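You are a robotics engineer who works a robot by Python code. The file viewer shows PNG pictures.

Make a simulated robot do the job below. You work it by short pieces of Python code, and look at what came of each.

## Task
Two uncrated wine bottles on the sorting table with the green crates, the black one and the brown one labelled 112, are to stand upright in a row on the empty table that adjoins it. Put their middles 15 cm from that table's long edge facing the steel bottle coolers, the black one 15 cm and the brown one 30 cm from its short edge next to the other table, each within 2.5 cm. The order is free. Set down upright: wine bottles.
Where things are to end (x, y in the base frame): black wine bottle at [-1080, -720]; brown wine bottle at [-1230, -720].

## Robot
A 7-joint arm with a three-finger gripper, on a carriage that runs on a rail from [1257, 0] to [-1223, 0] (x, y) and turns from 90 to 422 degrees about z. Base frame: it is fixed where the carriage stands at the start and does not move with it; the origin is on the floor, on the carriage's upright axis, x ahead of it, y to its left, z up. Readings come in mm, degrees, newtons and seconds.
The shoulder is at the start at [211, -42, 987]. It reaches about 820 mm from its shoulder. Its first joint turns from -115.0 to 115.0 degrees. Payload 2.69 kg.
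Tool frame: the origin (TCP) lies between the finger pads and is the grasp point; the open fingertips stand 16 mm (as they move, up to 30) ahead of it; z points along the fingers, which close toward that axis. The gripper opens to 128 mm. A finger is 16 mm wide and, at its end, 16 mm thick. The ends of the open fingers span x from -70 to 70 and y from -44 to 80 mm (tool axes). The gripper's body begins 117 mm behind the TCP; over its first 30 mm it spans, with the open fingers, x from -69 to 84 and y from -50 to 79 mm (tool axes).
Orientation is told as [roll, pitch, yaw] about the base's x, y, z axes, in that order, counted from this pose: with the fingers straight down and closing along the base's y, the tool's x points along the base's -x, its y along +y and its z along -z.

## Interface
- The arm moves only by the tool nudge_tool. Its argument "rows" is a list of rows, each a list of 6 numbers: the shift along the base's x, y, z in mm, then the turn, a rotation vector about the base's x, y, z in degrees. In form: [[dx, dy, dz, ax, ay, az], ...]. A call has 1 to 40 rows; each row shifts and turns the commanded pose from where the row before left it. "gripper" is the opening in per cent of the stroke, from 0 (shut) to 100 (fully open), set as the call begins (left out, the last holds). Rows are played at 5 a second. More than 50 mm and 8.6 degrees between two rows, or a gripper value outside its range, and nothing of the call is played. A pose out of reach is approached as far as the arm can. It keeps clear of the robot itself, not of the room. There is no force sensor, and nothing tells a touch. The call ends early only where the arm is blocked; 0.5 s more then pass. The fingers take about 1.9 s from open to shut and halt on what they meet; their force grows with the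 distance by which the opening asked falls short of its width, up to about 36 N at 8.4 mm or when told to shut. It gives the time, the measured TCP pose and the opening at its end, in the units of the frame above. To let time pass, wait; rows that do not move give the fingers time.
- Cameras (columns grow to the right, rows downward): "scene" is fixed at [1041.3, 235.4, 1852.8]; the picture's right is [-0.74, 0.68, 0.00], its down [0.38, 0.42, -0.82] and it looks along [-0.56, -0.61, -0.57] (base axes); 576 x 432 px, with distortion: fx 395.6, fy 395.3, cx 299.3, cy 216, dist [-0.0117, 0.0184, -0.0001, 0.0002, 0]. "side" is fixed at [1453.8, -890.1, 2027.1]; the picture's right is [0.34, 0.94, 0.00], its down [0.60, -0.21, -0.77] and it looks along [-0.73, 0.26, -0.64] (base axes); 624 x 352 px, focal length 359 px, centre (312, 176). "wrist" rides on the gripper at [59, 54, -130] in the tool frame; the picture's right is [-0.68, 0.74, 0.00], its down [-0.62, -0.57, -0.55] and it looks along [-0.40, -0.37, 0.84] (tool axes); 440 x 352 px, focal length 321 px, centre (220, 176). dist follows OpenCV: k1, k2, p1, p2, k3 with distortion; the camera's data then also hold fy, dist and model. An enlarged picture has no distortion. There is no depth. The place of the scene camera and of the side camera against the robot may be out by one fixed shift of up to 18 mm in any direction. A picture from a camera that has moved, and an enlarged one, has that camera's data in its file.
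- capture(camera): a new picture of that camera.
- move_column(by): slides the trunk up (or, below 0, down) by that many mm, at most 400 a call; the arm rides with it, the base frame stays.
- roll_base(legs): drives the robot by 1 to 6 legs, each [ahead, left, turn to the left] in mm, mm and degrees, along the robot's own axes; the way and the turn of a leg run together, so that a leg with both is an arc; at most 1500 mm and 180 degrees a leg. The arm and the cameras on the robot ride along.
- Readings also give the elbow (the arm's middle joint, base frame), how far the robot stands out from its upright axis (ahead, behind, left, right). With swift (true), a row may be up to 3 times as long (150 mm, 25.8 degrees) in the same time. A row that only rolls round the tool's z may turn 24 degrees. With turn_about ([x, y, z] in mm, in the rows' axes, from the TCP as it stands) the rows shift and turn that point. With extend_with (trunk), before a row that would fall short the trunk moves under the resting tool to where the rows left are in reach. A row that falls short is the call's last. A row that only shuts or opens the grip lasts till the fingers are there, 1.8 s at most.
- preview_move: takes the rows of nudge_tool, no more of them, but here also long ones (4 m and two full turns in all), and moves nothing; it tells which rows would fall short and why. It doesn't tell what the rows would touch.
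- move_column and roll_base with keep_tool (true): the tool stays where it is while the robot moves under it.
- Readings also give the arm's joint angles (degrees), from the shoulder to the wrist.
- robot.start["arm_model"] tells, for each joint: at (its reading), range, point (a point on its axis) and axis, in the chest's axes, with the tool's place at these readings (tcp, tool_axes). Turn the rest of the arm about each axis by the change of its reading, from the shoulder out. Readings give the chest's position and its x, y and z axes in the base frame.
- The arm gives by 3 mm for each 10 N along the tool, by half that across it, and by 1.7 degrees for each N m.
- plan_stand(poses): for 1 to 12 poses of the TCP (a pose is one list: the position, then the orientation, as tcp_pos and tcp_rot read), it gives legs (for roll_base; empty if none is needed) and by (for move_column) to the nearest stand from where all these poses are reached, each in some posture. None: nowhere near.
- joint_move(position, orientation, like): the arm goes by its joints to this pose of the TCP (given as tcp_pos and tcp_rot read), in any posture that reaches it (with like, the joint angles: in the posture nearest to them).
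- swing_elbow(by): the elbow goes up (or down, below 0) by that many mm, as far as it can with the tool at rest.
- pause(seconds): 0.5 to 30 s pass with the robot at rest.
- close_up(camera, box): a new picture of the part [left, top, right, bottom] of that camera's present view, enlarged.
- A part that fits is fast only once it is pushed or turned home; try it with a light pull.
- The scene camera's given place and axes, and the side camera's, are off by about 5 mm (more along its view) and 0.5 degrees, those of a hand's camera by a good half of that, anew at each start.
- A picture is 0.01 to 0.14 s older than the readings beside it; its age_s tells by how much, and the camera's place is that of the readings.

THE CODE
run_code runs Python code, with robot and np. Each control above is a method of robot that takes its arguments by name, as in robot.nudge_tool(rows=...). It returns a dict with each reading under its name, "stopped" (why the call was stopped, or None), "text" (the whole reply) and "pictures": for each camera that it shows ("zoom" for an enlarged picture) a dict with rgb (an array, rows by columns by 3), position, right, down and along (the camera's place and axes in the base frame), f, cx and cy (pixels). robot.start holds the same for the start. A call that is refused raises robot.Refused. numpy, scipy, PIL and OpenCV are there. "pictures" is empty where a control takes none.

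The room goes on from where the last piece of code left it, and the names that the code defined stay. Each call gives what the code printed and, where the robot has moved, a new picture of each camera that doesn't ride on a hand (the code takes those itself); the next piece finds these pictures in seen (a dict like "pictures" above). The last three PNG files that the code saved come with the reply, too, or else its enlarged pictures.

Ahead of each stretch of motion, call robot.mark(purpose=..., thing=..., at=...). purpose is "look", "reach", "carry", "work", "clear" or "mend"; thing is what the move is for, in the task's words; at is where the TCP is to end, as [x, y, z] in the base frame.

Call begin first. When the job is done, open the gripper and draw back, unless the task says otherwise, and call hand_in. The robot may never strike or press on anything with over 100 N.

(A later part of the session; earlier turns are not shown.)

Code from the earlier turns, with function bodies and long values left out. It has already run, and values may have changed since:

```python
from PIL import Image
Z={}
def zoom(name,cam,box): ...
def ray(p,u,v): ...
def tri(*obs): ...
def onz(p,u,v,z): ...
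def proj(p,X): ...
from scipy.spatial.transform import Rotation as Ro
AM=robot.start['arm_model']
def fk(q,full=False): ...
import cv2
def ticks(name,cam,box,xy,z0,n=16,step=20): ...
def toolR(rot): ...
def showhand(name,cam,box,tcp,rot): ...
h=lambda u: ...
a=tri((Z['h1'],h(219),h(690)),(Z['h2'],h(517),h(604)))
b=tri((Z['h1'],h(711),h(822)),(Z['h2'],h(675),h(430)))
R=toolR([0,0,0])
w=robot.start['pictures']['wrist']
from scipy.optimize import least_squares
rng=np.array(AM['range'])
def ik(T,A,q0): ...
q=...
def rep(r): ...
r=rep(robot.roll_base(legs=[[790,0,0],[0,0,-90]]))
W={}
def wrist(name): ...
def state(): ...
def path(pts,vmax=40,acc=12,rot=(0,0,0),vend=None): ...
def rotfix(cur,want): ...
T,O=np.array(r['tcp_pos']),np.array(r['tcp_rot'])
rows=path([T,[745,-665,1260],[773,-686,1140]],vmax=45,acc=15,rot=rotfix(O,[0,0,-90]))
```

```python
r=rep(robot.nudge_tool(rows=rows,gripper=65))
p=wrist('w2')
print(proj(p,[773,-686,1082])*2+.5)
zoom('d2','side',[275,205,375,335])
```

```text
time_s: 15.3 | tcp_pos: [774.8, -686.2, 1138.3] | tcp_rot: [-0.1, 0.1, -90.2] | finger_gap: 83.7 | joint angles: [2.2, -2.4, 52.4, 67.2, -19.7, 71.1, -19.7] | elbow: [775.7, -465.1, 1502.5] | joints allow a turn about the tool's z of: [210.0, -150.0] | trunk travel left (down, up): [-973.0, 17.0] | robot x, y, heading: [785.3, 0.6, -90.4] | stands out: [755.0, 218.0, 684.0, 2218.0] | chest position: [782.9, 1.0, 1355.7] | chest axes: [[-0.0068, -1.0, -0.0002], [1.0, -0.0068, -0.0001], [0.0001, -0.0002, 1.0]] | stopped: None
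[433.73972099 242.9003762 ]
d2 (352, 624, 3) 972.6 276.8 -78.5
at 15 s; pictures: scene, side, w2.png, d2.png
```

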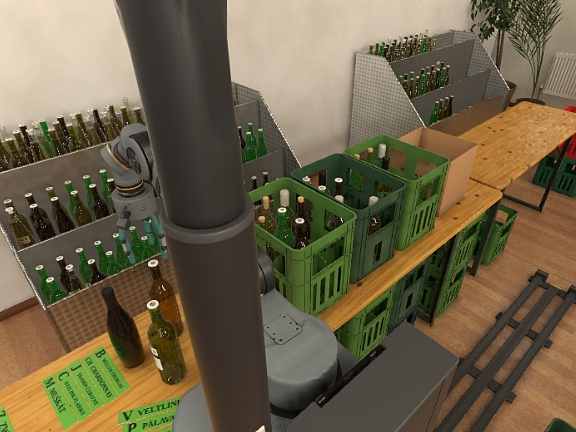

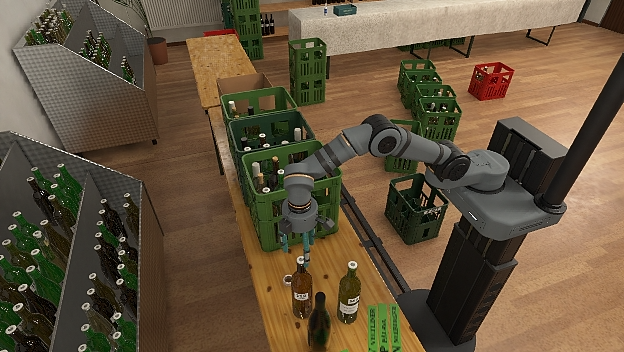

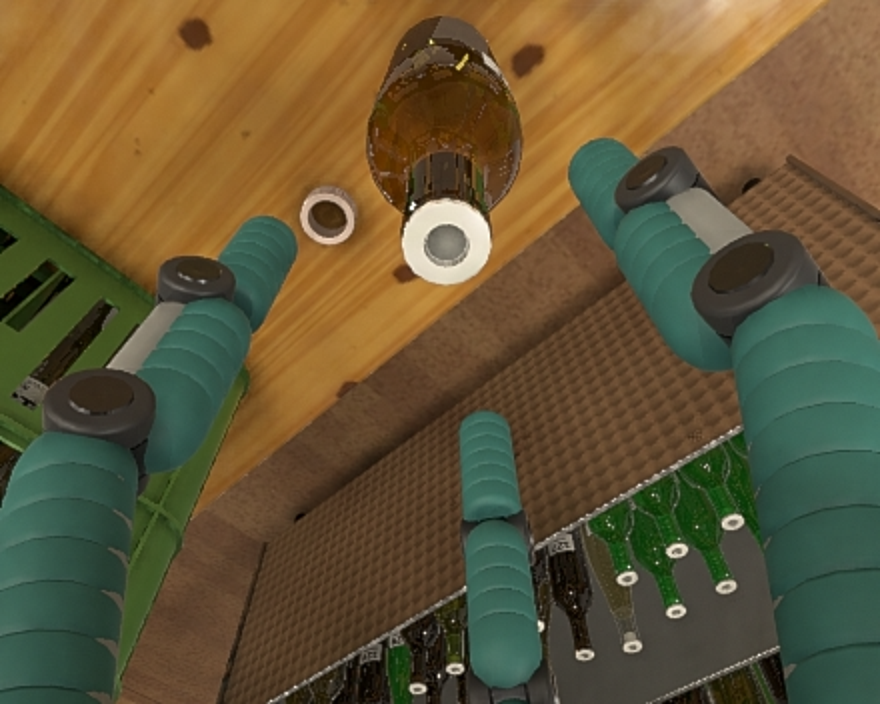

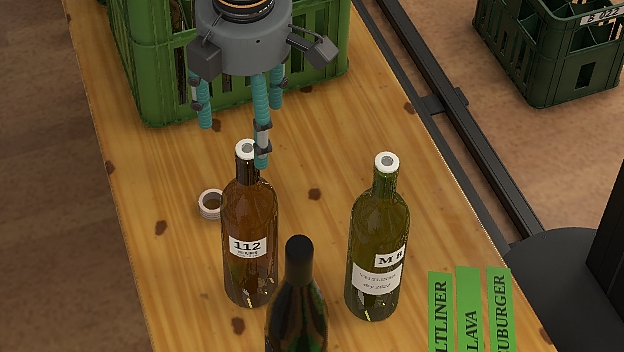

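```python
def overlay(p,T,O,gap,tip,name,extra=[]):
    im=np.array(Image.fromarray(p['rgb']).resize((1320,1056),Image.BICUBIC));R=toolR(O)
    for ang in (90,210,330):
        c=(gap/2+8)*np.array([np.cos(np.radians(ang)),np.sin(np.radians(ang))])
        for zz in (tip-4,tip-20):
            for t in np.linspace(0,2*np.pi,24):
                u=proj(p,T+R@np.array([c[0]+8*np.cos(t),c[1]+8*np.sin(t),zz]))*3+1
                cv2.circle(im,(int(round(u[0])),int(round(u[1]))),1,(255,0,0),-1)
    for X,rad in extra:
        for t in np.linspace(0,2*np.pi,40):
            u=proj(p,np.array(X)+rad*np.array([np.cos(t),np.sin(t),0]))*3+1
            cv2.circle(im,(int(round(u[0])),int(round(u[1]))),1,(0,0,255),-1)
    Image.fromarray(im).save(name)
T,O=np.array(r['tcp_pos']),np.array(r['tcp_rot'])
overlay(W['w2'],T,O,83.7,27,'o.png',[([773,-686,1082],14.5),([773,-686,780],36)])
print(onz(W['w2'],h(446.5),h(241),1082),tri((W['w2'],h(446.5),h(241)),(W['w1'],h(685),h(65))))
print('tape',tri((W['w2'],h(327),h(214)),(W['w1'],h(507),h(121))))
print({k:v for k,v in W['w2'].items() if k!='rgb'})
```

```text
[ 776.4 -688.2 1082. ] (array([ 774.1, -689.8, 1073.5]), [1.2, 1.2])
tape (array([ 634.8, -704.9,  781. ]), [0.7, 0.7])
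{'position': array([ 830.6, -627.1, 1270.1]), 'right': array([ 0.7351, -0.6779, -0.0015]), 'down': array([-0.5658, -0.6149,  0.5495]), 'along': array([-0.3734, -0.403 , -0.8355]), 'f': 321.0, 'cx': 220.0, 'cy': 176.0, 'age_s': 0.04}
at 15 s; pictures: o.png
```

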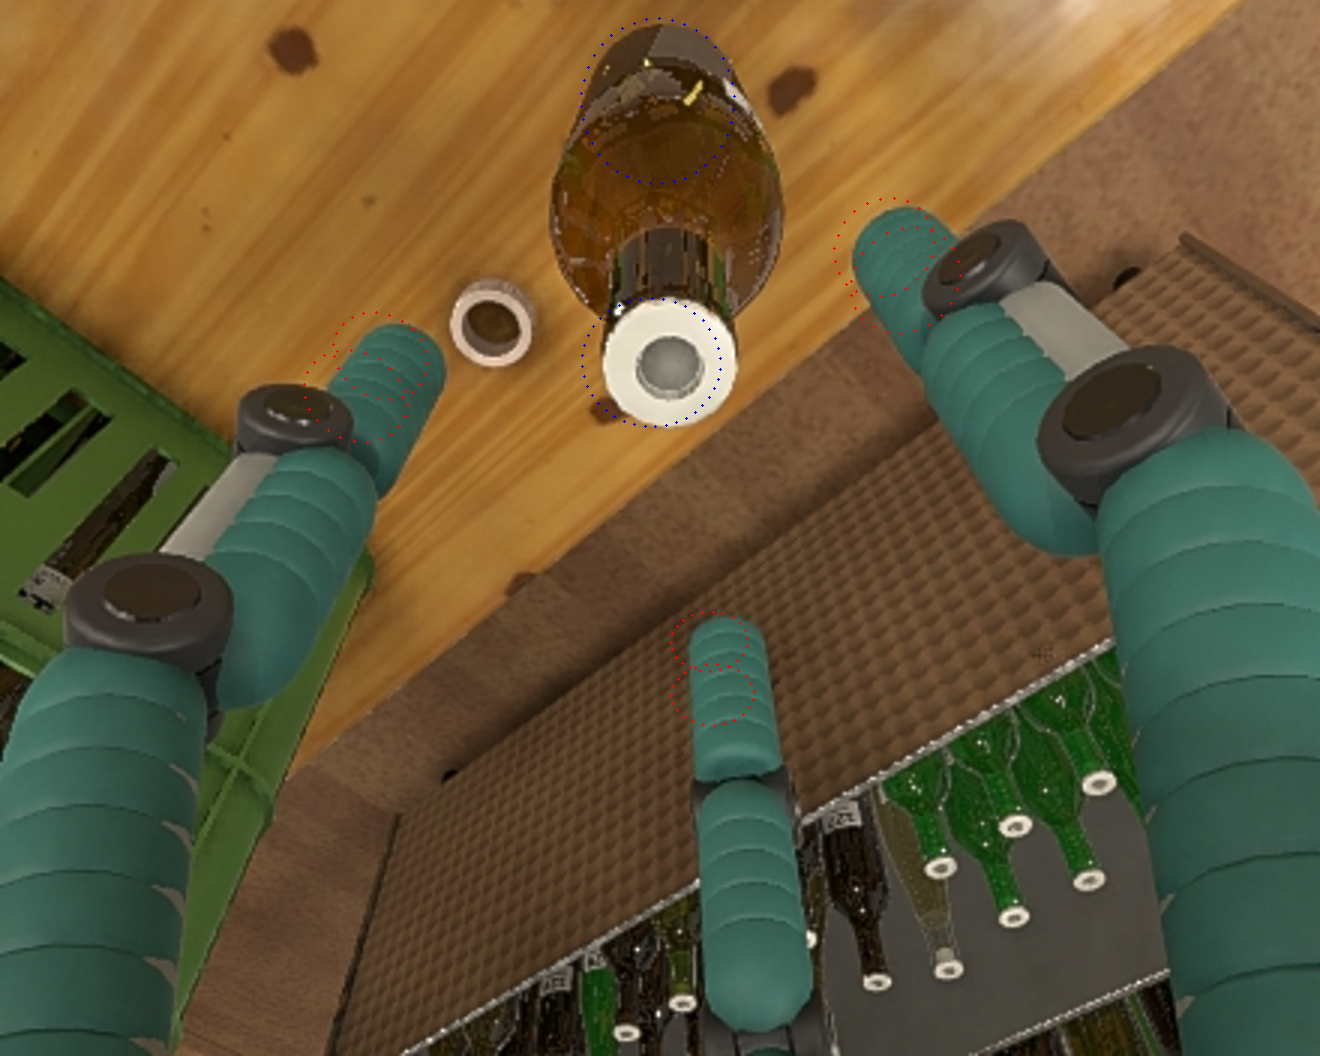

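```python
rows=path([T,[773.5,-685.8,1053]],vmax=32,acc=14,vend=10)
r=rep(robot.nudge_tool(rows=rows))
r=rep(robot.nudge_tool(rows=[[0]*6],gripper=0))
p=wrist('w3')
zoom('d3','side',[275,225,355,330])
```

```text
time_s: 16.7 | tcp_pos: [773.2, -684.4, 1054.1] | tcp_rot: [0.0, 0.0, -90.2] | finger_gap: 83.7 | joint angles: [2.0, -1.9, 61.7, 69.5, -15.2, 57.0, -15.6] | elbow: [774.0, -487.4, 1462.7] | joints allow a turn about the tool's z of: [200.0, -160.0] | trunk travel left (down, up): [-973.0, 17.0] | robot x, y, heading: [785.3, 0.6, -90.4] | stands out: [754.0, 218.0, 684.0, 2218.0] | chest position: [782.8, 1.3, 1355.7] | chest axes: [[-0.0068, -1.0, 0.0], [1.0, -0.0068, 0.0], [0.0, 0.0, 1.0]] | stopped: None
time_s: 18.1 | tcp_pos: [773.1, -685.3, 1053.5] | tcp_rot: [0.0, 0.0, -89.9] | finger_gap: 28.8 | joint angles: [2.0, -1.9, 61.7, 69.4, -15.3, 57.0, -15.6] | elbow: [776.4, -483.1, 1463.4] | joints allow a turn about the tool's z of: [200.0, -160.0] | trunk travel left (down, up): [-973.0, 17.0] | robot x, y, heading: [785.3, 0.6, -90.4] | stands out: [755.0, 218.0, 684.0, 2218.0] | chest position: [783.0, 1.0, 1355.7] | chest axes: [[-0.0068, -1.0, -0.0003], [1.0, -0.0068, -0.0001], [0.0001, -0.0003, 1.0]] | stopped: None
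d3 (352, 624, 3) 1204.1 301.9 -164.3
at 18 s; pictures: scene, side, w3.png, d3.png
```

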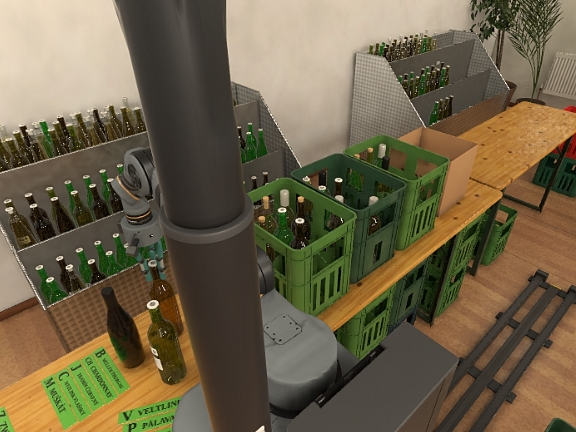

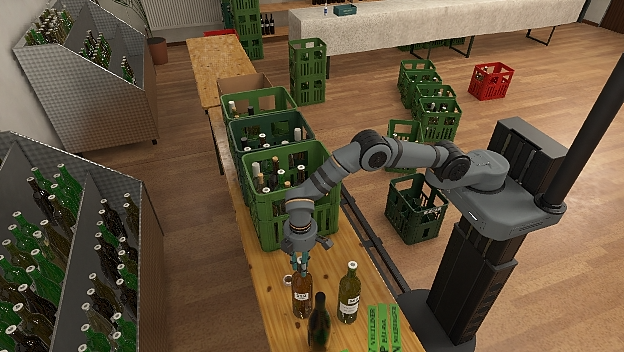

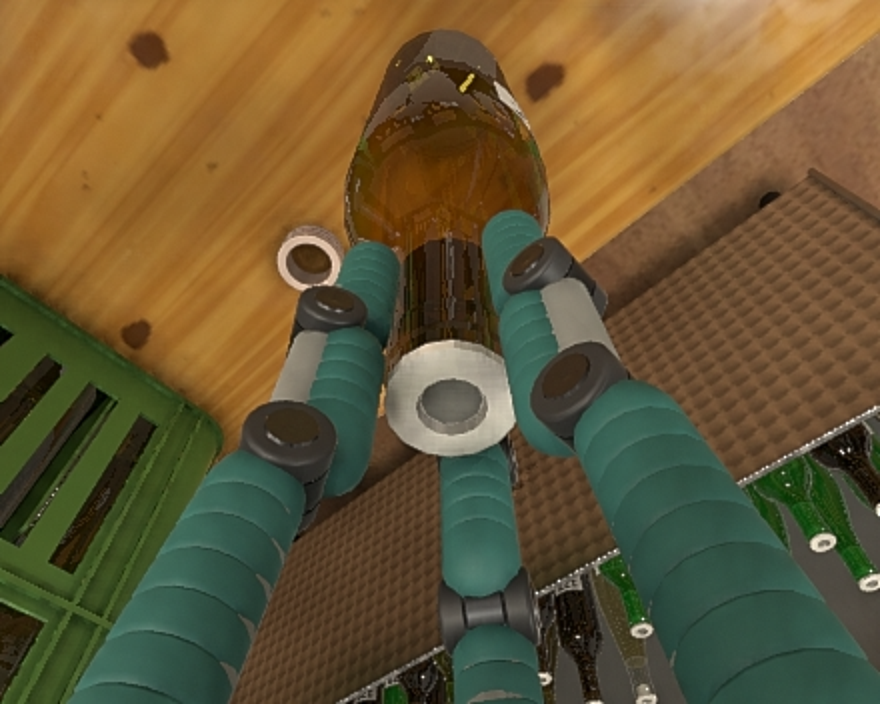

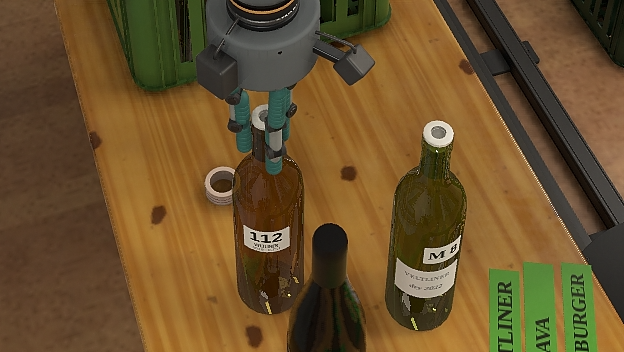

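```python
Tg=np.array(r['tcp_pos']);T=Tg
robot.mark(purpose='carry',thing='brown wine bottle labelled 112',at=[-1230,-720,1053])
r=rep(robot.nudge_tool(rows=[[0,0,8,0,0,0],[0,0,16,0,0,0],[0,0,12,0,0,0]]))
p=wrist('w4')
zoom('d4','side',[275,225,355,330])
```

```text
time_s: 19.2 | tcp_pos: [773.3, -685.5, 1090.6] | tcp_rot: [0.1, 0.1, -90.0] | finger_gap: 28.8 | joint angles: [2.2, -2.2, 56.8, 70.0, -16.8, 62.2, -17.1] | elbow: [771.9, -474.9, 1481.8] | joints allow a turn about the tool's z of: [200.0, -160.0] | trunk travel left (down, up): [-973.0, 17.0] | robot x, y, heading: [785.3, 0.6, -90.4] | stands out: [756.0, 218.0, 684.0, 2218.0] | chest position: [783.2, -1.2, 1355.1] | chest axes: [[-0.0068, -1.0, -0.0015], [1.0, -0.0068, 0.0], [0.0, -0.0015, 1.0]] | stopped: None
d4 (352, 624, 3) 1204.1 301.9 -164.3
at 19 s; pictures: scene, side, w4.png, d4.png
```

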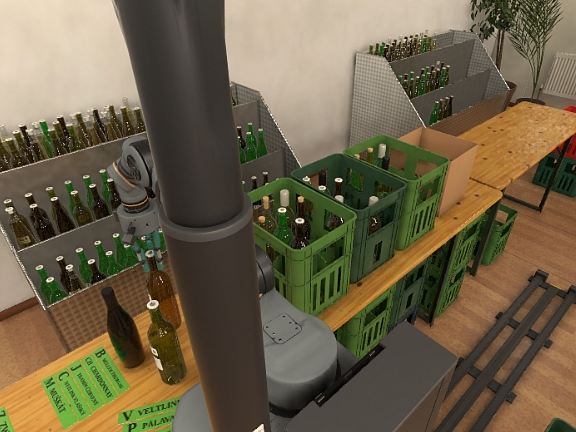

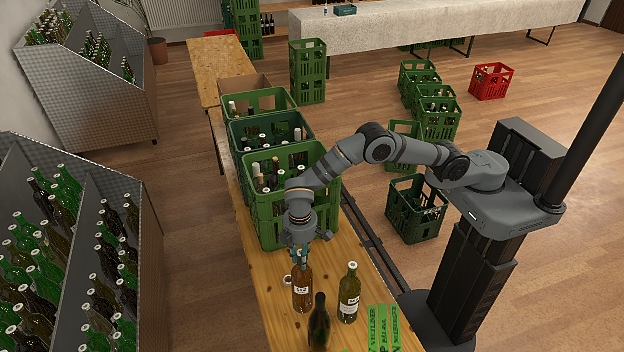

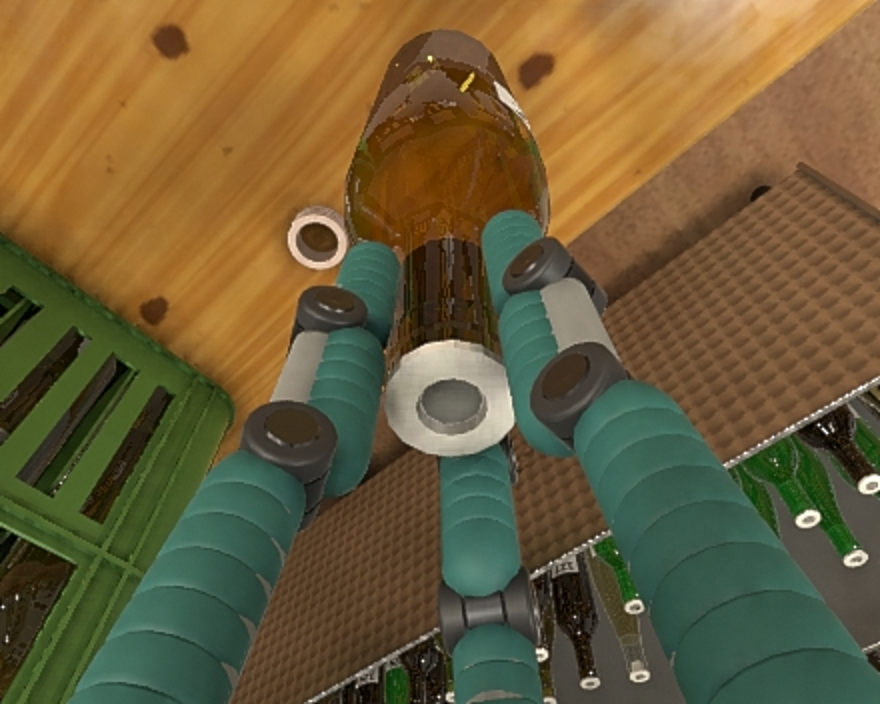

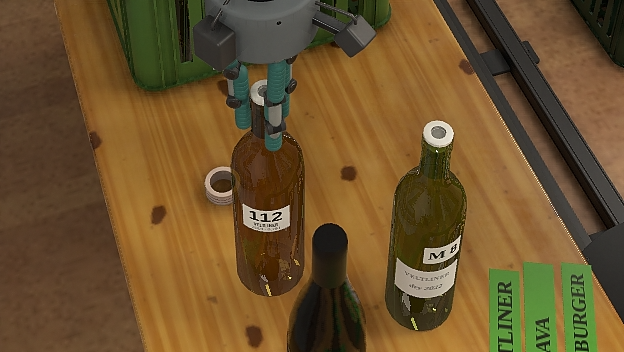

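```python
T=np.array(r['tcp_pos'])
rows=path([T,[765,-675,1230],[748,-615,1370],[735,-535,1458]],vmax=42,acc=12)
pv=robot.preview_move(rows=rows)['text'];print(pv)
if 'every row' in pv:
    r=rep(robot.nudge_tool(rows=rows))
    p=wrist('w5')
    zoom('d5','side',[240,60,420,260])
```

```text
every row is in reach
time_s: 22.9 | tcp_pos: [734.4, -534.0, 1457.0] | tcp_rot: [0.0, 0.1, -90.0] | finger_gap: 28.8 | joint angles: [8.7, -4.9, 16.1, 53.1, -56.8, 143.7, -60.9] | elbow: [750.2, -330.0, 1621.5] | joints allow a turn about the tool's z of: [260.0, -110.0] | trunk travel left (down, up): [-973.0, 17.0] | robot x, y, heading: [785.3, 0.6, -90.4] | stands out: [604.0, 218.0, 684.0, 2218.0] | chest position: [782.2, -0.1, 1356.5] | chest axes: [[-0.0068, -1.0, -0.0009], [1.0, -0.0068, 0.0001], [-0.0001, -0.0009, 1.0]] | stopped: None
d5 (352, 624, 3) 632.2 280.3 204.2
at 23 s; pictures: scene, side, w5.png, d5.png
```

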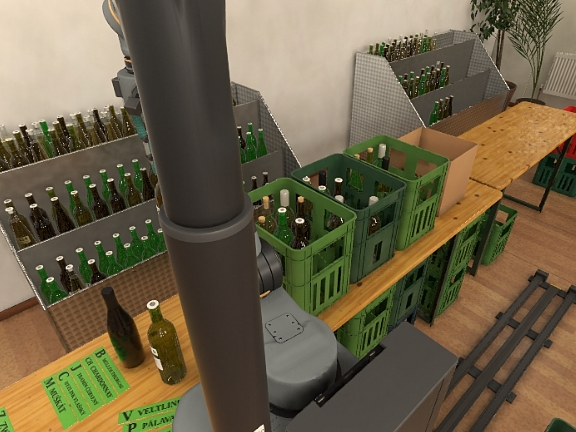

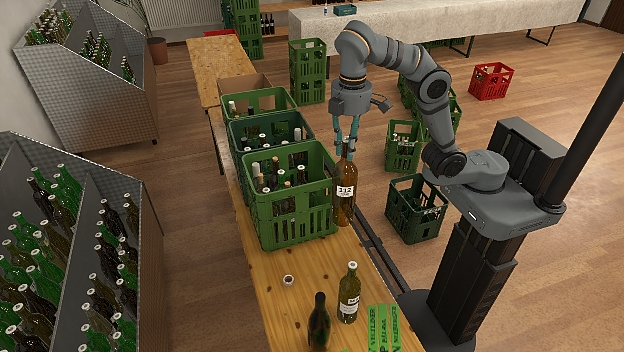

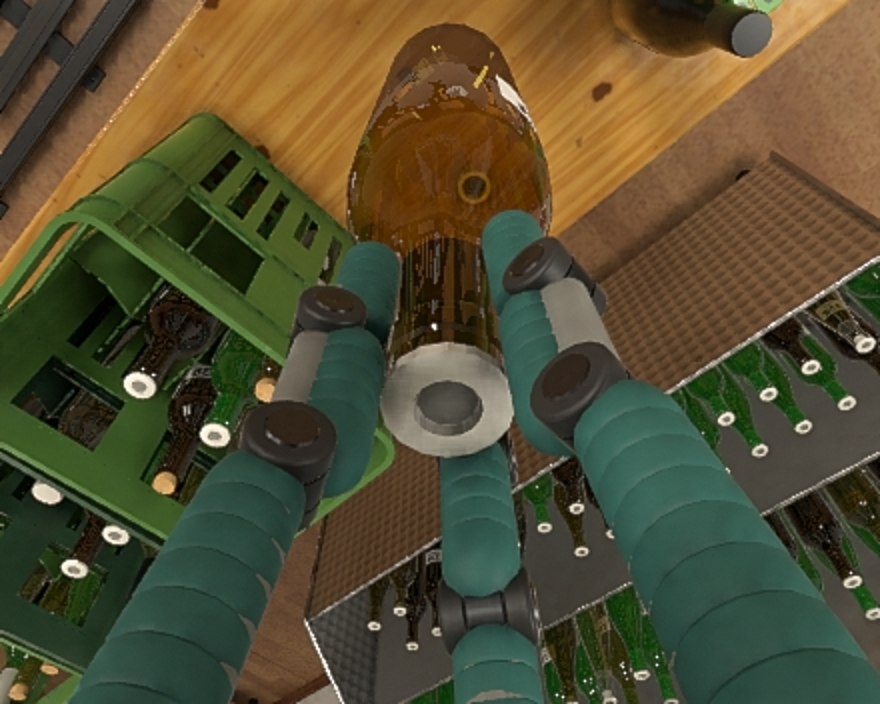

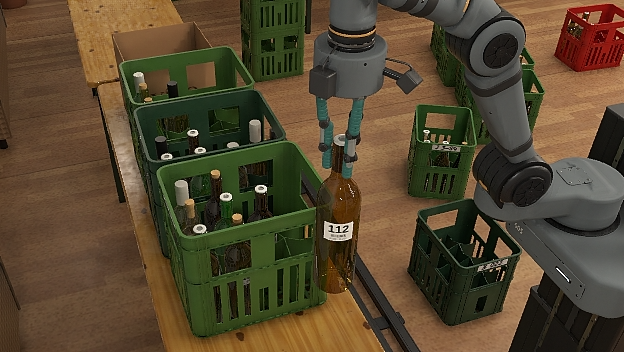

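```python
print('black top from wrist',onz(W['w5'],h(751),h(34),1078))
r=rep(robot.roll_base(legs=[[0,-1500,0],[0,-465,0]]))
p=wrist('w6')
zoom('s6','scene',[420,20,576,220])
zoom('d6','side',[165,0,305,125])
```

```text
black top from wrist [ 910.9 -672.1 1078. ]
time_s: 33.1 | tcp_pos: [-1224.7, -536.3, 1456.0] | tcp_rot: [0.1, 0.1, -90.0] | finger_gap: 28.8 | joint angles: [8.8, -4.9, 16.3, 52.7, -57.2, 144.2, -61.3] | elbow: [-1204.9, -331.6, 1620.0] | trunk travel left (down, up): [-973.0, 17.0] | robot x, y, heading: [-1171.5, 0.7, -90.1] | stands out: [605.0, 218.0, 2641.0, 260.0] | chest position: [-1174.5, -0.4, 1354.0] | chest axes: [[-0.0062, -1.0, -0.001], [1.0, -0.0062, 0.0008], [-0.0008, -0.001, 1.0]] | stopped: None
s6 (435, 576, 3) 859.0 -75.8 426.4
d6 (352, 624, 3) 1011.5 528.8 495.6
at 33 s; pictures: scene, side, w6.png, s6.png, d6.png
```

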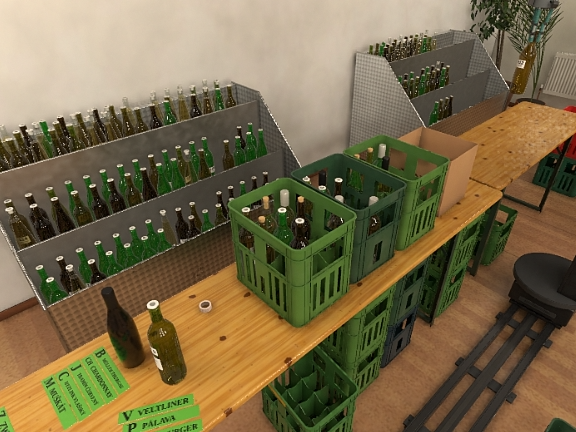

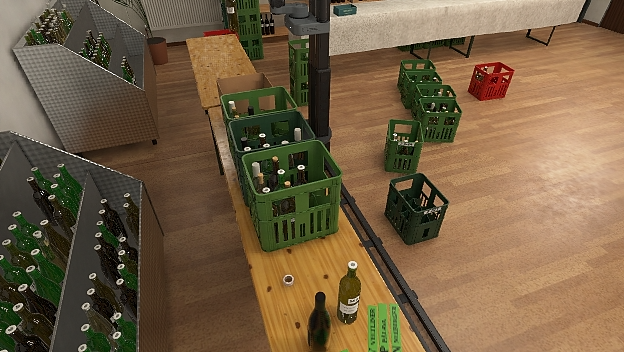

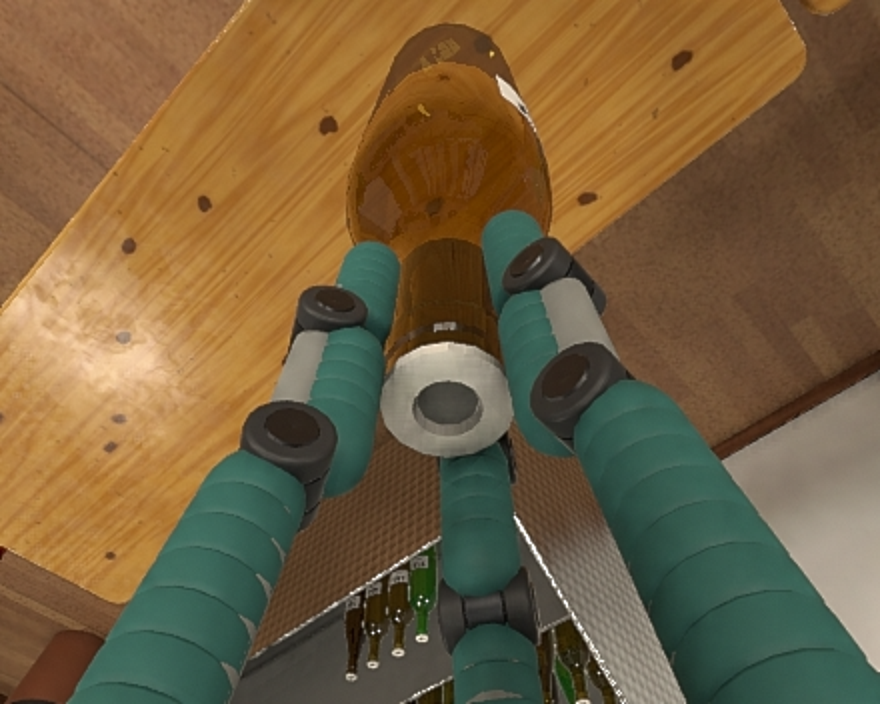

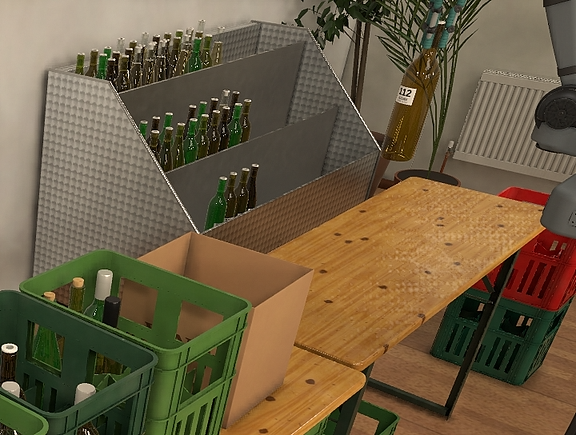

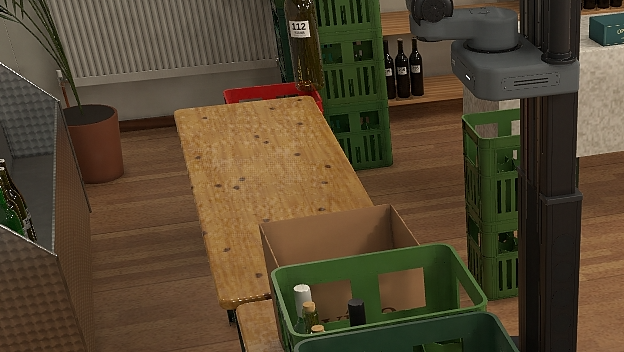

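```python
def corr(p):
    q=dict(p);q['position']=np.array(p['position'])-3.3*np.array(p['right']);return q
p=corr(W['w6'])
for z in (770,780,790):
    print(z,'long',[onz(p,h(u),h(v),z)[:2] for u,v in[(580,246),(680,167),(780,90)]],'short',[onz(p,h(u),h(v),z)[:2] for u,v in[(781,3),(798,33)]],'aisle',[onz(p,h(u),h(v),z)[:2] for u,v in[(245,5),(120,158),(5,303)]])
print('knots',[onz(p,h(u),h(v),780) for u,v in[(328,125),(204,203),(128,245),(682,60),(587,198)]])
c=robot.close_up(camera='wrist',box=[280,0,440,128])['pictures']['zoom'];Z['w6z']=c
Image.fromarray(c['rgb']).resize((880,704),Image.BICUBIC).save('w6z.png')
zoom('s6b','scene',[455,150,545,218])
```

```text
770 long [array([-1276.2,  -868.7]), array([-1117.9,  -866.4]), array([-980.7, -866.4])] short [array([-937.2, -781.5]), array([-937., -823.])] aisle [array([-1380.7,  -375.8]), array([-1634.6,  -374.9]), array([-1941.3,  -377.3])]
780 long [array([-1274.9,  -863.9]), array([-1118.5,  -861.6]), array([-983.1, -861.6])] short [array([-940.1, -777.7]), array([-939.8, -818.7])] aisle [array([-1378.1,  -377. ]), array([-1628.9,  -376.1]), array([-1931.9,  -378.5])]
790 long [array([-1273.6,  -859. ]), array([-1119.2,  -856.8]), array([-985.4, -856.8])] short [array([-943., -774.]), array([-942.7, -814.4])] aisle [array([-1375.6,  -378.2]), array([-1623.2,  -377.4]), array([-1922.5,  -379.7])]
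knots [array([-1407. ,  -525.9,   780. ]), array([-1599.8,  -482.5,   780. ]), array([-1724.3,  -448.1,   780. ]), array([-1051.3,  -754.4,   780. ]), array([-1228.6,  -815.2,   780. ])]
s6b (435, 576, 3) 2527.4 -996.1 422.3
at 33 s; pictures: w6z.png, s6b.png
```

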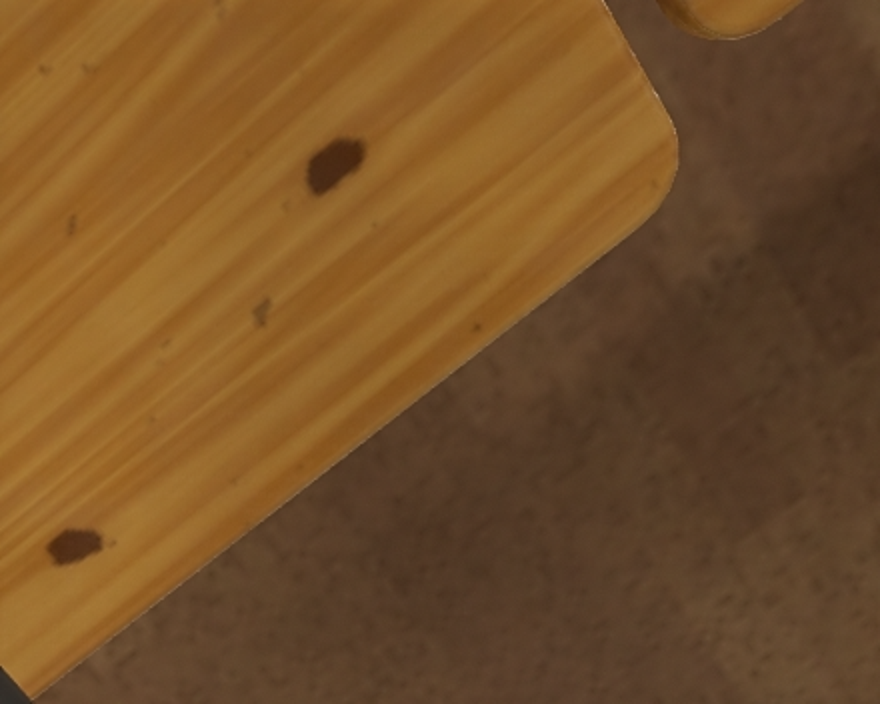

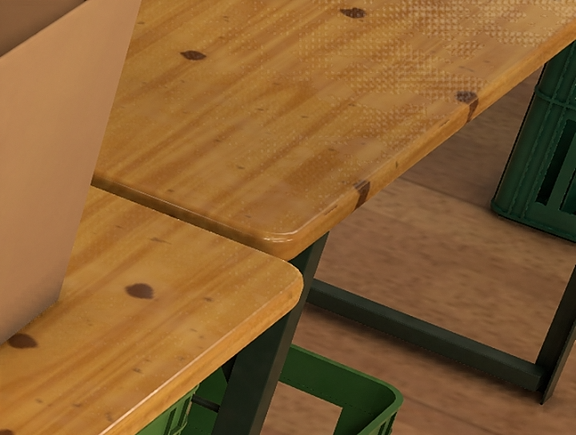

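```python
p=corr(W['w5'])
for z in (760,770,780):
    print(z,'T1 long',[onz(p,h(u),h(v),z)[:2] for u,v in[(580,222),(700,128),(860,5)]],'aisle',[onz(p,h(u),h(v),z)[:2] for u,v in[(197,5),(120,108),(5,262)]])
print('knot A',tri((corr(W['w5']),h(601),h(91)),(corr(W['w3']),h(545),h(81)),(corr(W['w2']),h(527),h(59))))
print('knot B',tri((corr(W['w1']),h(554),h(165)),(corr(w),h(28),h(590))))
print('knot C',tri((corr(W['w2']),h(195),h(33)),(corr(W['w3']),h(149),h(49)),(corr(w),h(174),h(492))))
print('knot D',tri((corr(W['w1']),h(389),h(174)),(corr(W['w3']),h(135),h(333)),(corr(W['w4']),h(154),h(310))))
p=corr(W['w6'])
print('T2 knot with scene',tri((p,h(328),h(125)),(Z['s6b'],352,13)),'with side',tri((p,h(328),h(125)),(Z['d_t'],323,182)))
```

```text
760 T1 long [array([ 701.6, -846.2]), array([ 885.6, -846.5]), array([1089.4, -849.2])] aisle [array([ 535. , -338.1]), array([ 371.9, -340.3]), array([  69.2, -344.5])]
770 T1 long [array([ 702.6, -841.7]), array([ 884.5, -842. ]), array([1085.8, -844.7])] aisle [array([ 538.1, -339.7]), array([ 376.9, -341.9]), array([  77.9, -346. ])]
780 T1 long [array([ 703.7, -837.2]), array([ 883.3, -837.5]), array([1082.1, -840.1])] aisle [array([ 541.1, -341.3]), array([ 381.9, -343.5]), array([  86.6, -347.6])]
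knot A (array([ 820.4, -724.5,  763.4]), [1.1, 0.6, 0.5])
knot B (array([ 643.8, -780.6,  780.2]), [3.1, 3.1])
knot C (array([ 664.7, -552. ,  779.2]), [1.9, 1.0, 2.9])
knot D (array([ 485.6, -655.2,  773.5]), [0.1, 0.8, 0.9])
T2 knot with scene (array([-1401.1,  -522.9,   802.1]), [1.6, 1.6]) with side (array([-1405. ,  -521.3,   783.8]), [4.4, 4.4])
at 33 s; pictures: none, as the robot has not moved
```

```python
T,O=np.array(r['tcp_pos']),np.array(r['tcp_rot'])
rv=rotfix(O,[0,0,-90])+np.array([0,1.0,0])
rows=path([T,[-1227,-615,1370],[-1230,-690,1225],[-1231,-718,1098]],vmax=42,acc=12,vend=10,rot=rv)
pv=robot.preview_move(rows=rows+[[0,0,-45,0,0,0],[0,0,-20,0,0,0]])['text'];print(pv)
if 'every row' in pv:
    r=rep(robot.nudge_tool(rows=rows))
    p=wrist('w7')
    zoom('s7','scene',[440,60,540,170])
    zoom('d7','side',[180,10,270,105])
```

```text
every row is in reach
time_s: 37.0 | tcp_pos: [-1228.0, -719.3, 1100.3] | tcp_rot: [-1.0, -0.1, -90.2] | finger_gap: 28.8 | joint angles: [4.4, -0.7, 64.9, 49.4, -22.8, 77.3, -25.2] | elbow: [-1207.3, -491.5, 1447.0] | joints allow a turn about the tool's z of: [210.0, -150.0] | trunk travel left (down, up): [-973.0, 17.0] | robot x, y, heading: [-1171.6, 0.7, -90.0] | stands out: [789.0, 219.0, 2641.0, 260.0] | chest position: [-1173.9, -2.9, 1355.8] | chest axes: [[-0.0061, -1.0, -0.0014], [1.0, -0.0061, 0.0], [0.0, -0.0014, 1.0]] | stopped: None
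s7 (435, 576, 3) 1562.0 -465.9 617.2
d7 (352, 624, 3) 1330.9 634.4 615.1
at 37 s; pictures: scene, side, w7.png, s7.png, d7.png
```

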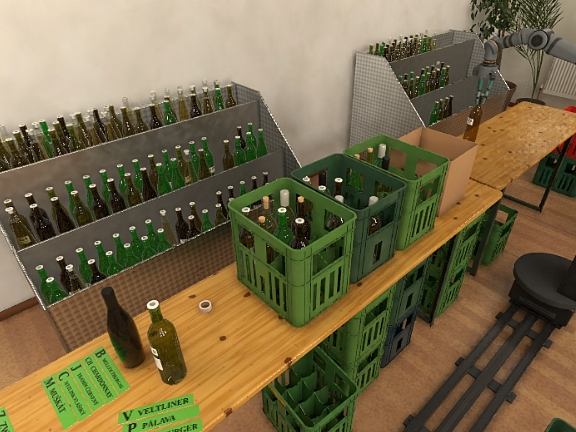

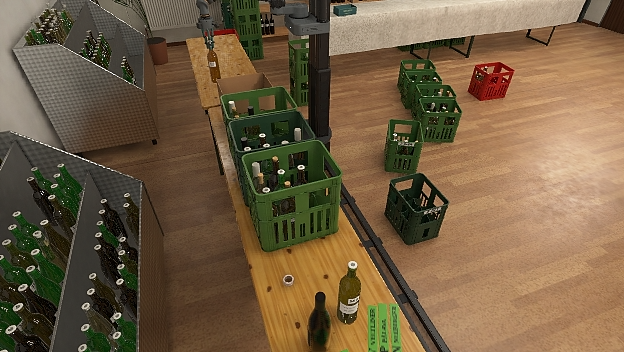

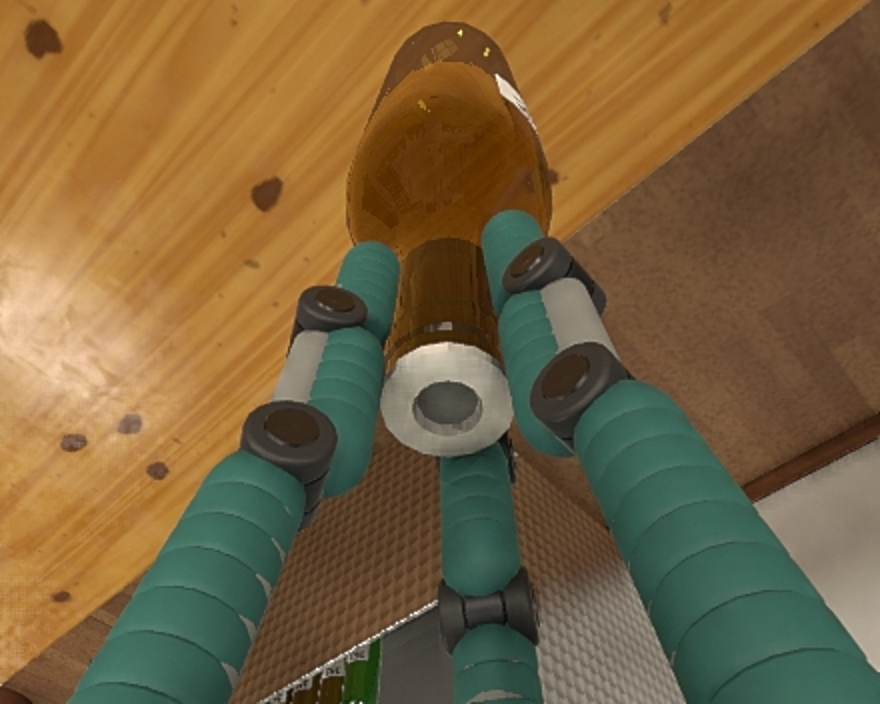

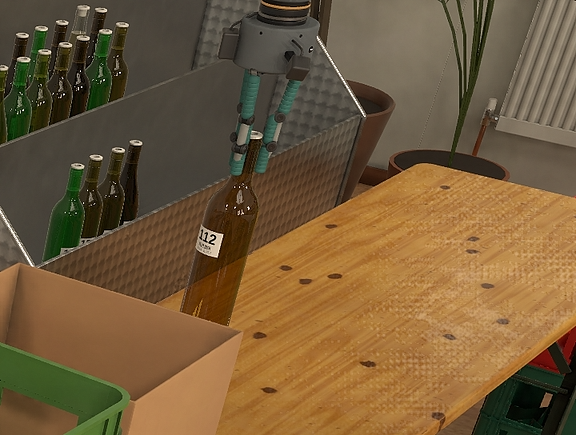

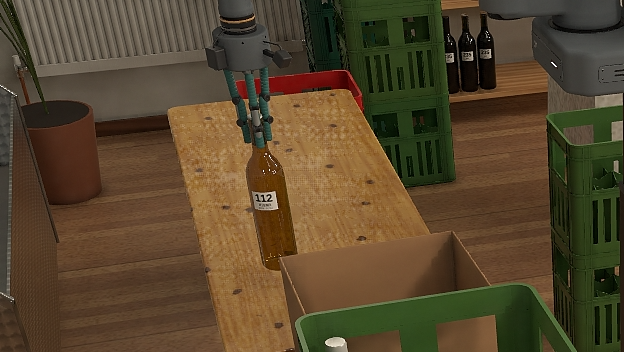

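```python
W['w0']=w
def cen(p,u,v,rad):
    im=p['rgb'].astype(float);g=im[...,0]*.5+im[...,1]*.5
    for _ in range(3):
        yy,xx=np.mgrid[:g.shape[0],:g.shape[1]];m=(xx-u)**2+(yy-v)**2<=rad**2
        hi=np.percentile(g[m],75);lo=g[m].min();wt=np.clip((hi-g)/(hi-lo)-.3,0,.4)*m
        u,v=(wt*xx).sum()/wt.sum(),(wt*yy).sum()/wt.sum()
    return u,v
obs=[]
def add(pt,nm,u,v,rad=None,sig=None):
    if nm in W: p=W[nm];cam='w';u,v=h(u),h(v)
    else: p=Z[nm];cam='s' if abs(p['position'][0]-1041.3)<1 else 'd'
    if rad:u,v=cen(p,u,v,rad)
    obs.append((pt,nm,cam,p,u,v,sig or (0.6 if cam=='w' else 1.0)))
add('1A','w5',601,91,9);add('1A','w3',545,81,16);add('1A','w2',527,59,12);add('1A','w4',536,68,14);add('1A','d_b',200,260,16)
add('1B','w1',554,165,9);add('1B','w0',28,590,7);add('1B','s_b',431,144,15);add('1B','d_b',101,134,15)
add('1C','w2',195,33,14);add('1C','w3',149,49,16);add('1C','w4',170,41,15);add('1C','w0',174,492,10);add('1C','s_b',527,273,16);add('1C','d_b',298,92,14)
add('1D','w1',389,174,8);add('1D','w3',135,333,12);add('1D','w4',154,310,12)
add('2a','w6',328,125,9);add('2a','w7',42,39,15);add('2a','s7',367,364,11);add('2a','d_t',323,182,7);add('2a','s6b',352,13,13)
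add('2b','w6',434,206,7,1);add('2b','w7',266,193,14);add('2b','s7',259,336,10);add('2b','d_t',257,195,7)
add('2c','w7',130,424,10);add('2c','s7',305,281,8);add('2c','d_t',221,157,6)
add('2d','w7',73,441,10);add('2d','s7',335,276,9);add('2d','d_t',230,146,6)
add('2e','w7',157,470,9);add('2e','s7',285,268,8);add('2e','d_t',200,154,6)
add('2f','w6',682,60,10);add('2f','d_t',247,261,6)
add('2g','w6',204,203,8);add('2g','s_t',390,202,7);add('2g','d_t',327,150,6)
add('xcap','w1',685,65);add('xcap','w2',446.5,241);add('xcap','w3',450,398,None,2);add('xcap','s_b',310,40);add('xcap','d_b',212,33)
add('xblk','w5',751,34);add('xblk','s_b',166,125);add('xblk','d_b',279,158)
add('xcap7','w7',447,400,None,2);add('xcap7','s7',256,134);
names=sorted({o[0] for o in obs});wn=sorted({o[1] for o in obs if o[2]=='w'})
X0=np.array([tri(*[(o[3],o[4],o[5]) for o in obs if o[0]==n])[0] for n in names])
def adj(p,dt,dr,dt2=np.zeros(3),dr2=np.zeros(3)):
    B=np.array([p['right'],p['down'],p['along']]).T
    B2=Ro.from_rotvec(np.radians(dr2)).as_matrix()@B@Ro.from_rotvec(np.radians(dr)).as_matrix()
    q=dict(p);q['position']=np.array(p['position'])+B@dt+dt2;q['right'],q['down'],q['along']=B2.T;return q
def unpack(x):
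    return dict(w=x[0:6],s=x[6:12],d=x[12:18],sh=x[18:21],z=x[21:23],e=x[23:23+6*len(wn)].reshape(-1,6),X=x[23+6*len(wn):].reshape(-1,3))
def camof(o,P):
    if o[2]=='w':
        e=P['e'][wn.index(o[1])];return adj(o[3],P['w'][:3],P['w'][3:],e[:3],e[3:])
    return adj(o[3],P[o[2]][:3],P[o[2]][3:],P['sh'])
def res(x):
    P=unpack(x);R=[]
    for o in obs:R+=list((proj(camof(o,P),P['X'][names.index(o[0])])-o[4:6])/o[6])
    R+=list(P['w']/[3,3,3,.3,.3,.3])+list(P['s']/[5,5,8,.5,.5,.5])+list(P['d']/[5,5,8,.5,.5,.5])+list(P['sh']/10)+list((P['e']/[1,1,1,.12,.12,.12]).ravel())
    for n,X in zip(names,P['X']):
        if n[0] in '12':R.append((X[2]-P['z'][int(n[0])-1])/.3)
    c,c7=P['X'][names.index('xcap')],P['X'][names.index('xcap7')]
    R+=list((c[:2]-Tg[:2])/1.)+list((c7-np.array([-1228,-719.3,1100.3])-(c-Tg))/1.5)
    for nm,X,u,v in (('h1',[639.6,-167.2,1055.5],219,690),('h2',[639.6,-167.2,1055.5],517,604),('h1',[577.3,-59.2,1055.5],711,822),('h2',[577.3,-59.2,1055.5],675,430)):
        k='s' if nm=='h1' else 'd';R+=list((proj(adj(Z[nm],P[k][:3],P[k][3:],P['sh']),X)-[h(u),h(v)])/4)
    return np.array(R)
x0=np.r_[np.zeros(21),780,780,np.zeros(6*len(wn)),X0.ravel()]
sol=least_squares(res,x0,loss='soft_l1');P=unpack(sol.x)
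C=np.linalg.inv(sol.jac.T@sol.jac)
print('z',P['z'],'sd diff',np.sqrt(C[21,21]+C[22,22]-2*C[21,22]),'cost',sol.cost)
print({k:P[k].round(2) for k in('w','s','d','sh')});print(dict(zip(names,P['X'].round(1).tolist())))
print([(o[0],o[1],rr.round(1).tolist()) for o,rr in zip(obs,sol.fun[:2*len(obs)].reshape(-1,2)) if abs(rr).max()>1.5])
def corr(p): return adj(p,P['w'][:3],P['w'][3:])
print('long',[onz(corr(W['w7']),h(u),h(v),P['z'][1]) for u,v in[(570,234),(700,135),(860,10)]])
q=corr(Z['w6z']);print([onz(q,u*q['rgb'].shape[1]/880,v*q['rgb'].shape[0]/704,P['z'][1]) for u,v in[(40,695),(350,453),(640,228),(610,10),(655,88)]])
```

```text
z [775.46501983 776.14674707] sd diff 2.4148586600182806 cost 12.872780716747474
{'w': array([-3.18, -0.13, -0.84,  0.2 ,  0.02,  0.4 ]), 's': array([ 0.02, -1.35,  5.84, -0.35,  0.  , -0.03]), 'd': array([ 1.77,  2.78, -0.6 ,  0.1 , -0.08, -0.15]), 'sh': array([ 2.69, -2.73, -9.23])}
{'1A': [822.1, -720.4, 775.5], '1B': [643.0, -781.1, 775.4], '1C': [664.6, -550.5, 775.5], '1D': [484.4, -654.5, 775.5], '2a': [-1404.7, -525.0, 776.1], '2b': [-1379.8, -689.0, 776.1], '2c': [-1647.5, -740.9, 776.2], '2d': [-1706.6, -716.4, 776.2], '2e': [-1679.1, -791.2, 776.2], '2f': [-1048.3, -755.9, 776.1], '2g': [-1597.7, -480.2, 776.2], 'xblk': [911.9, -671.6, 1074.2], 'xcap': [773.1, -685.3, 1078.6], 'xcap7': [-1228.6, -717.9, 1125.8]}
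[('2b', 'd_t', [1.2, -3.1]), ('xcap7', 's7', [-1.7, -0.0])]
long [array([-1237.1,  -864.5,   776.1]), array([-1126.9,  -866.4,   776.1]), array([-1013.9,  -866.6,   776.1])]
[array([-1284.2,  -869.1,   776.1]), array([-1107.3,  -868.9,   776.1]), array([-964.3, -869.2,  776.1]), array([-934.9, -783.2,  776.1]), array([-934.6, -822.5,  776.1])]
at 37 s; pictures: none, as the robot has not moved
```

```python
T=np.array(r['tcp_pos'])
rows=path([T,[-1231,-719,1052]],vmax=16,acc=10,vend=4)
print(np.array(rows)[:,2])
r=rep(robot.nudge_tool(rows=rows))
p=wrist('w8')
zoom('d8','side',[180,10,270,105])
```

```text
[ -9.66 -15.46 -11.59  -7.73  -3.86]
time_s: 38.3 | tcp_pos: [-1232.3, -716.4, 1053.7] | tcp_rot: [-1.1, -0.1, -90.3] | finger_gap: 28.8 | joint angles: [4.4, -0.2, 69.9, 50.2, -20.5, 70.2, -23.1] | elbow: [-1210.1, -498.4, 1425.0] | joints allow a turn about the tool's z of: [210.0, -150.0] | trunk travel left (down, up): [-973.0, 17.0] | robot x, y, heading: [-1171.6, 0.7, -90.0] | stands out: [787.0, 218.0, 2641.0, 260.0] | chest position: [-1173.9, 0.1, 1354.6] | chest axes: [[-0.0061, -1.0, -0.0006], [1.0, -0.0061, -0.0001], [0.0001, -0.0006, 1.0]] | stopped: None
d8 (352, 624, 3) 1330.9 634.4 615.1
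at 38 s; pictures: scene, side, w8.png, d8.png
```

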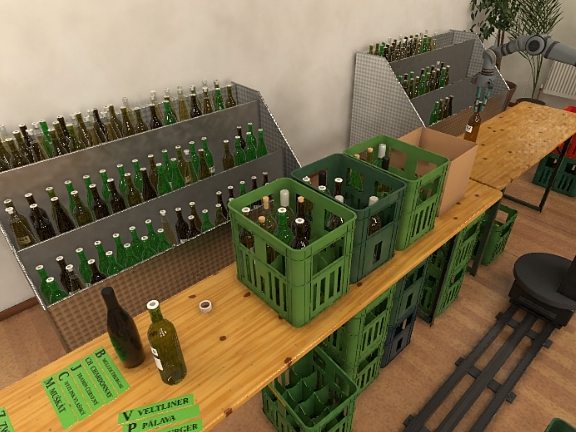

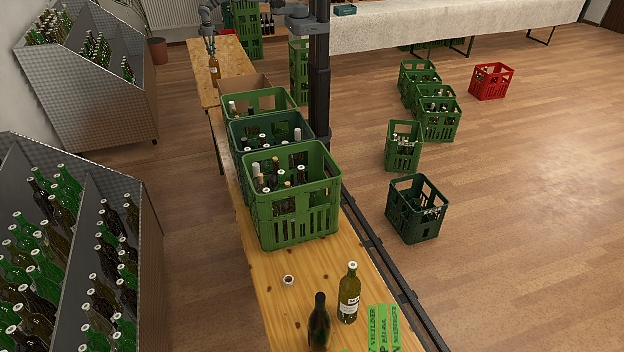

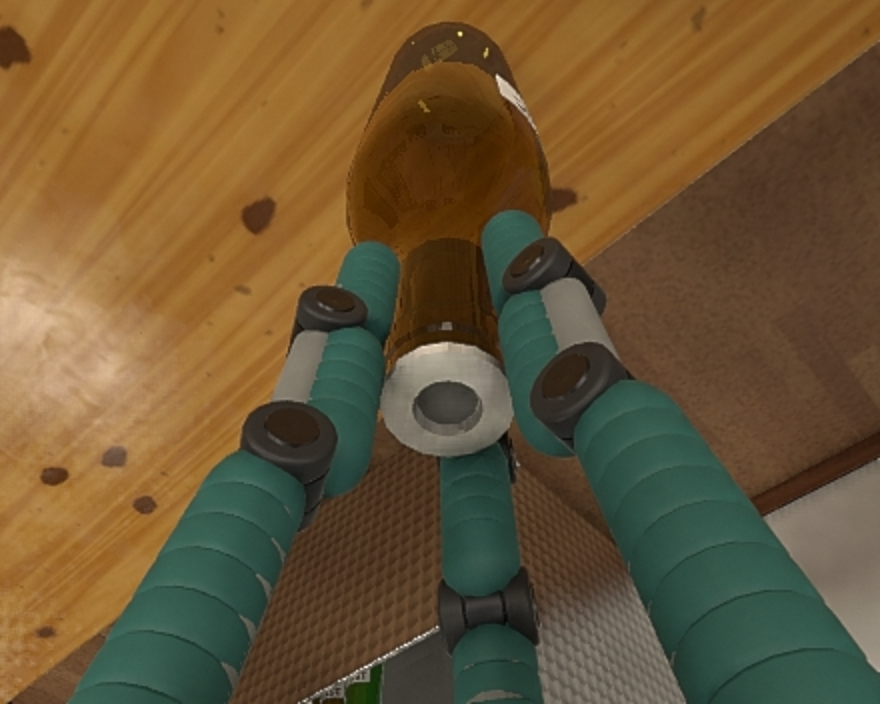

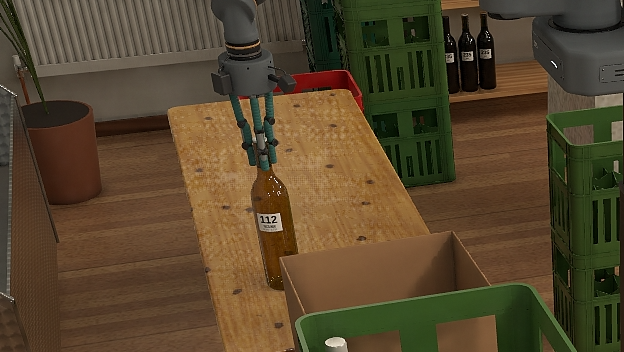

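```python
robot.mark(purpose='clear',thing='brown wine bottle labelled 112',at=[-1135,-672,1200])
r=rep(robot.nudge_tool(rows=[[0]*6],gripper=65))
p=wrist('w9')
T,O=np.array(r['tcp_pos']),np.array(r['tcp_rot'])
if r['finger_gap']>70:
    rows=path([T,T+[0,0,45],T+[3,1.5,80],[-1195,-698,1180],[-1135,-672,1200]],vmax=42,acc=14,rot=rotfix(O,[0,0,-90]))
    r=rep(robot.nudge_tool(rows=rows))
    p=wrist('w10')
    zoom('d10','side',[180,10,270,105])
```

```text
time_s: 40.1 | tcp_pos: [-1232.4, -717.4, 1053.6] | tcp_rot: [-1.1, -0.3, -90.3] | finger_gap: 83.0 | joint angles: [4.4, -0.2, 70.2, 50.0, -20.5, 69.9, -22.9] | elbow: [-1209.0, -498.0, 1420.4] | joints allow a turn about the tool's z of: [210.0, -150.0] | trunk travel left (down, up): [-973.0, 17.0] | robot x, y, heading: [-1171.6, 0.7, -90.0] | stands out: [787.0, 218.0, 2641.0, 260.0] | chest position: [-1173.8, -0.2, 1355.0] | chest axes: [[-0.0061, -1.0, 0.0], [1.0, -0.0061, 0.0], [0.0, 0.0, 1.0]] | stopped: None
time_s: 42.2 | tcp_pos: [-1132.3, -669.7, 1199.5] | tcp_rot: [-0.1, 0.0, -89.9] | finger_gap: 83.0 | joint angles: [-1.1, -4.3, 44.7, 67.7, -22.9, 80.1, -17.8] | elbow: [-1152.0, -443.3, 1536.8] | joints allow a turn about the tool's z of: [210.0, -150.0] | trunk travel left (down, up): [-973.0, 17.0] | robot x, y, heading: [-1171.6, 0.7, -90.1] | stands out: [740.0, 218.0, 2641.0, 260.0] | chest position: [-1173.9, -0.1, 1355.0] | chest axes: [[-0.0061, -1.0, 0.0001], [1.0, -0.0061, 0.0002], [-0.0002, 0.0001, 1.0]] | stopped: None
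d10 (352, 624, 3) 1330.9 634.4 615.1
at 42 s; pictures: scene, side, w9.png, w10.png, d10.png
```

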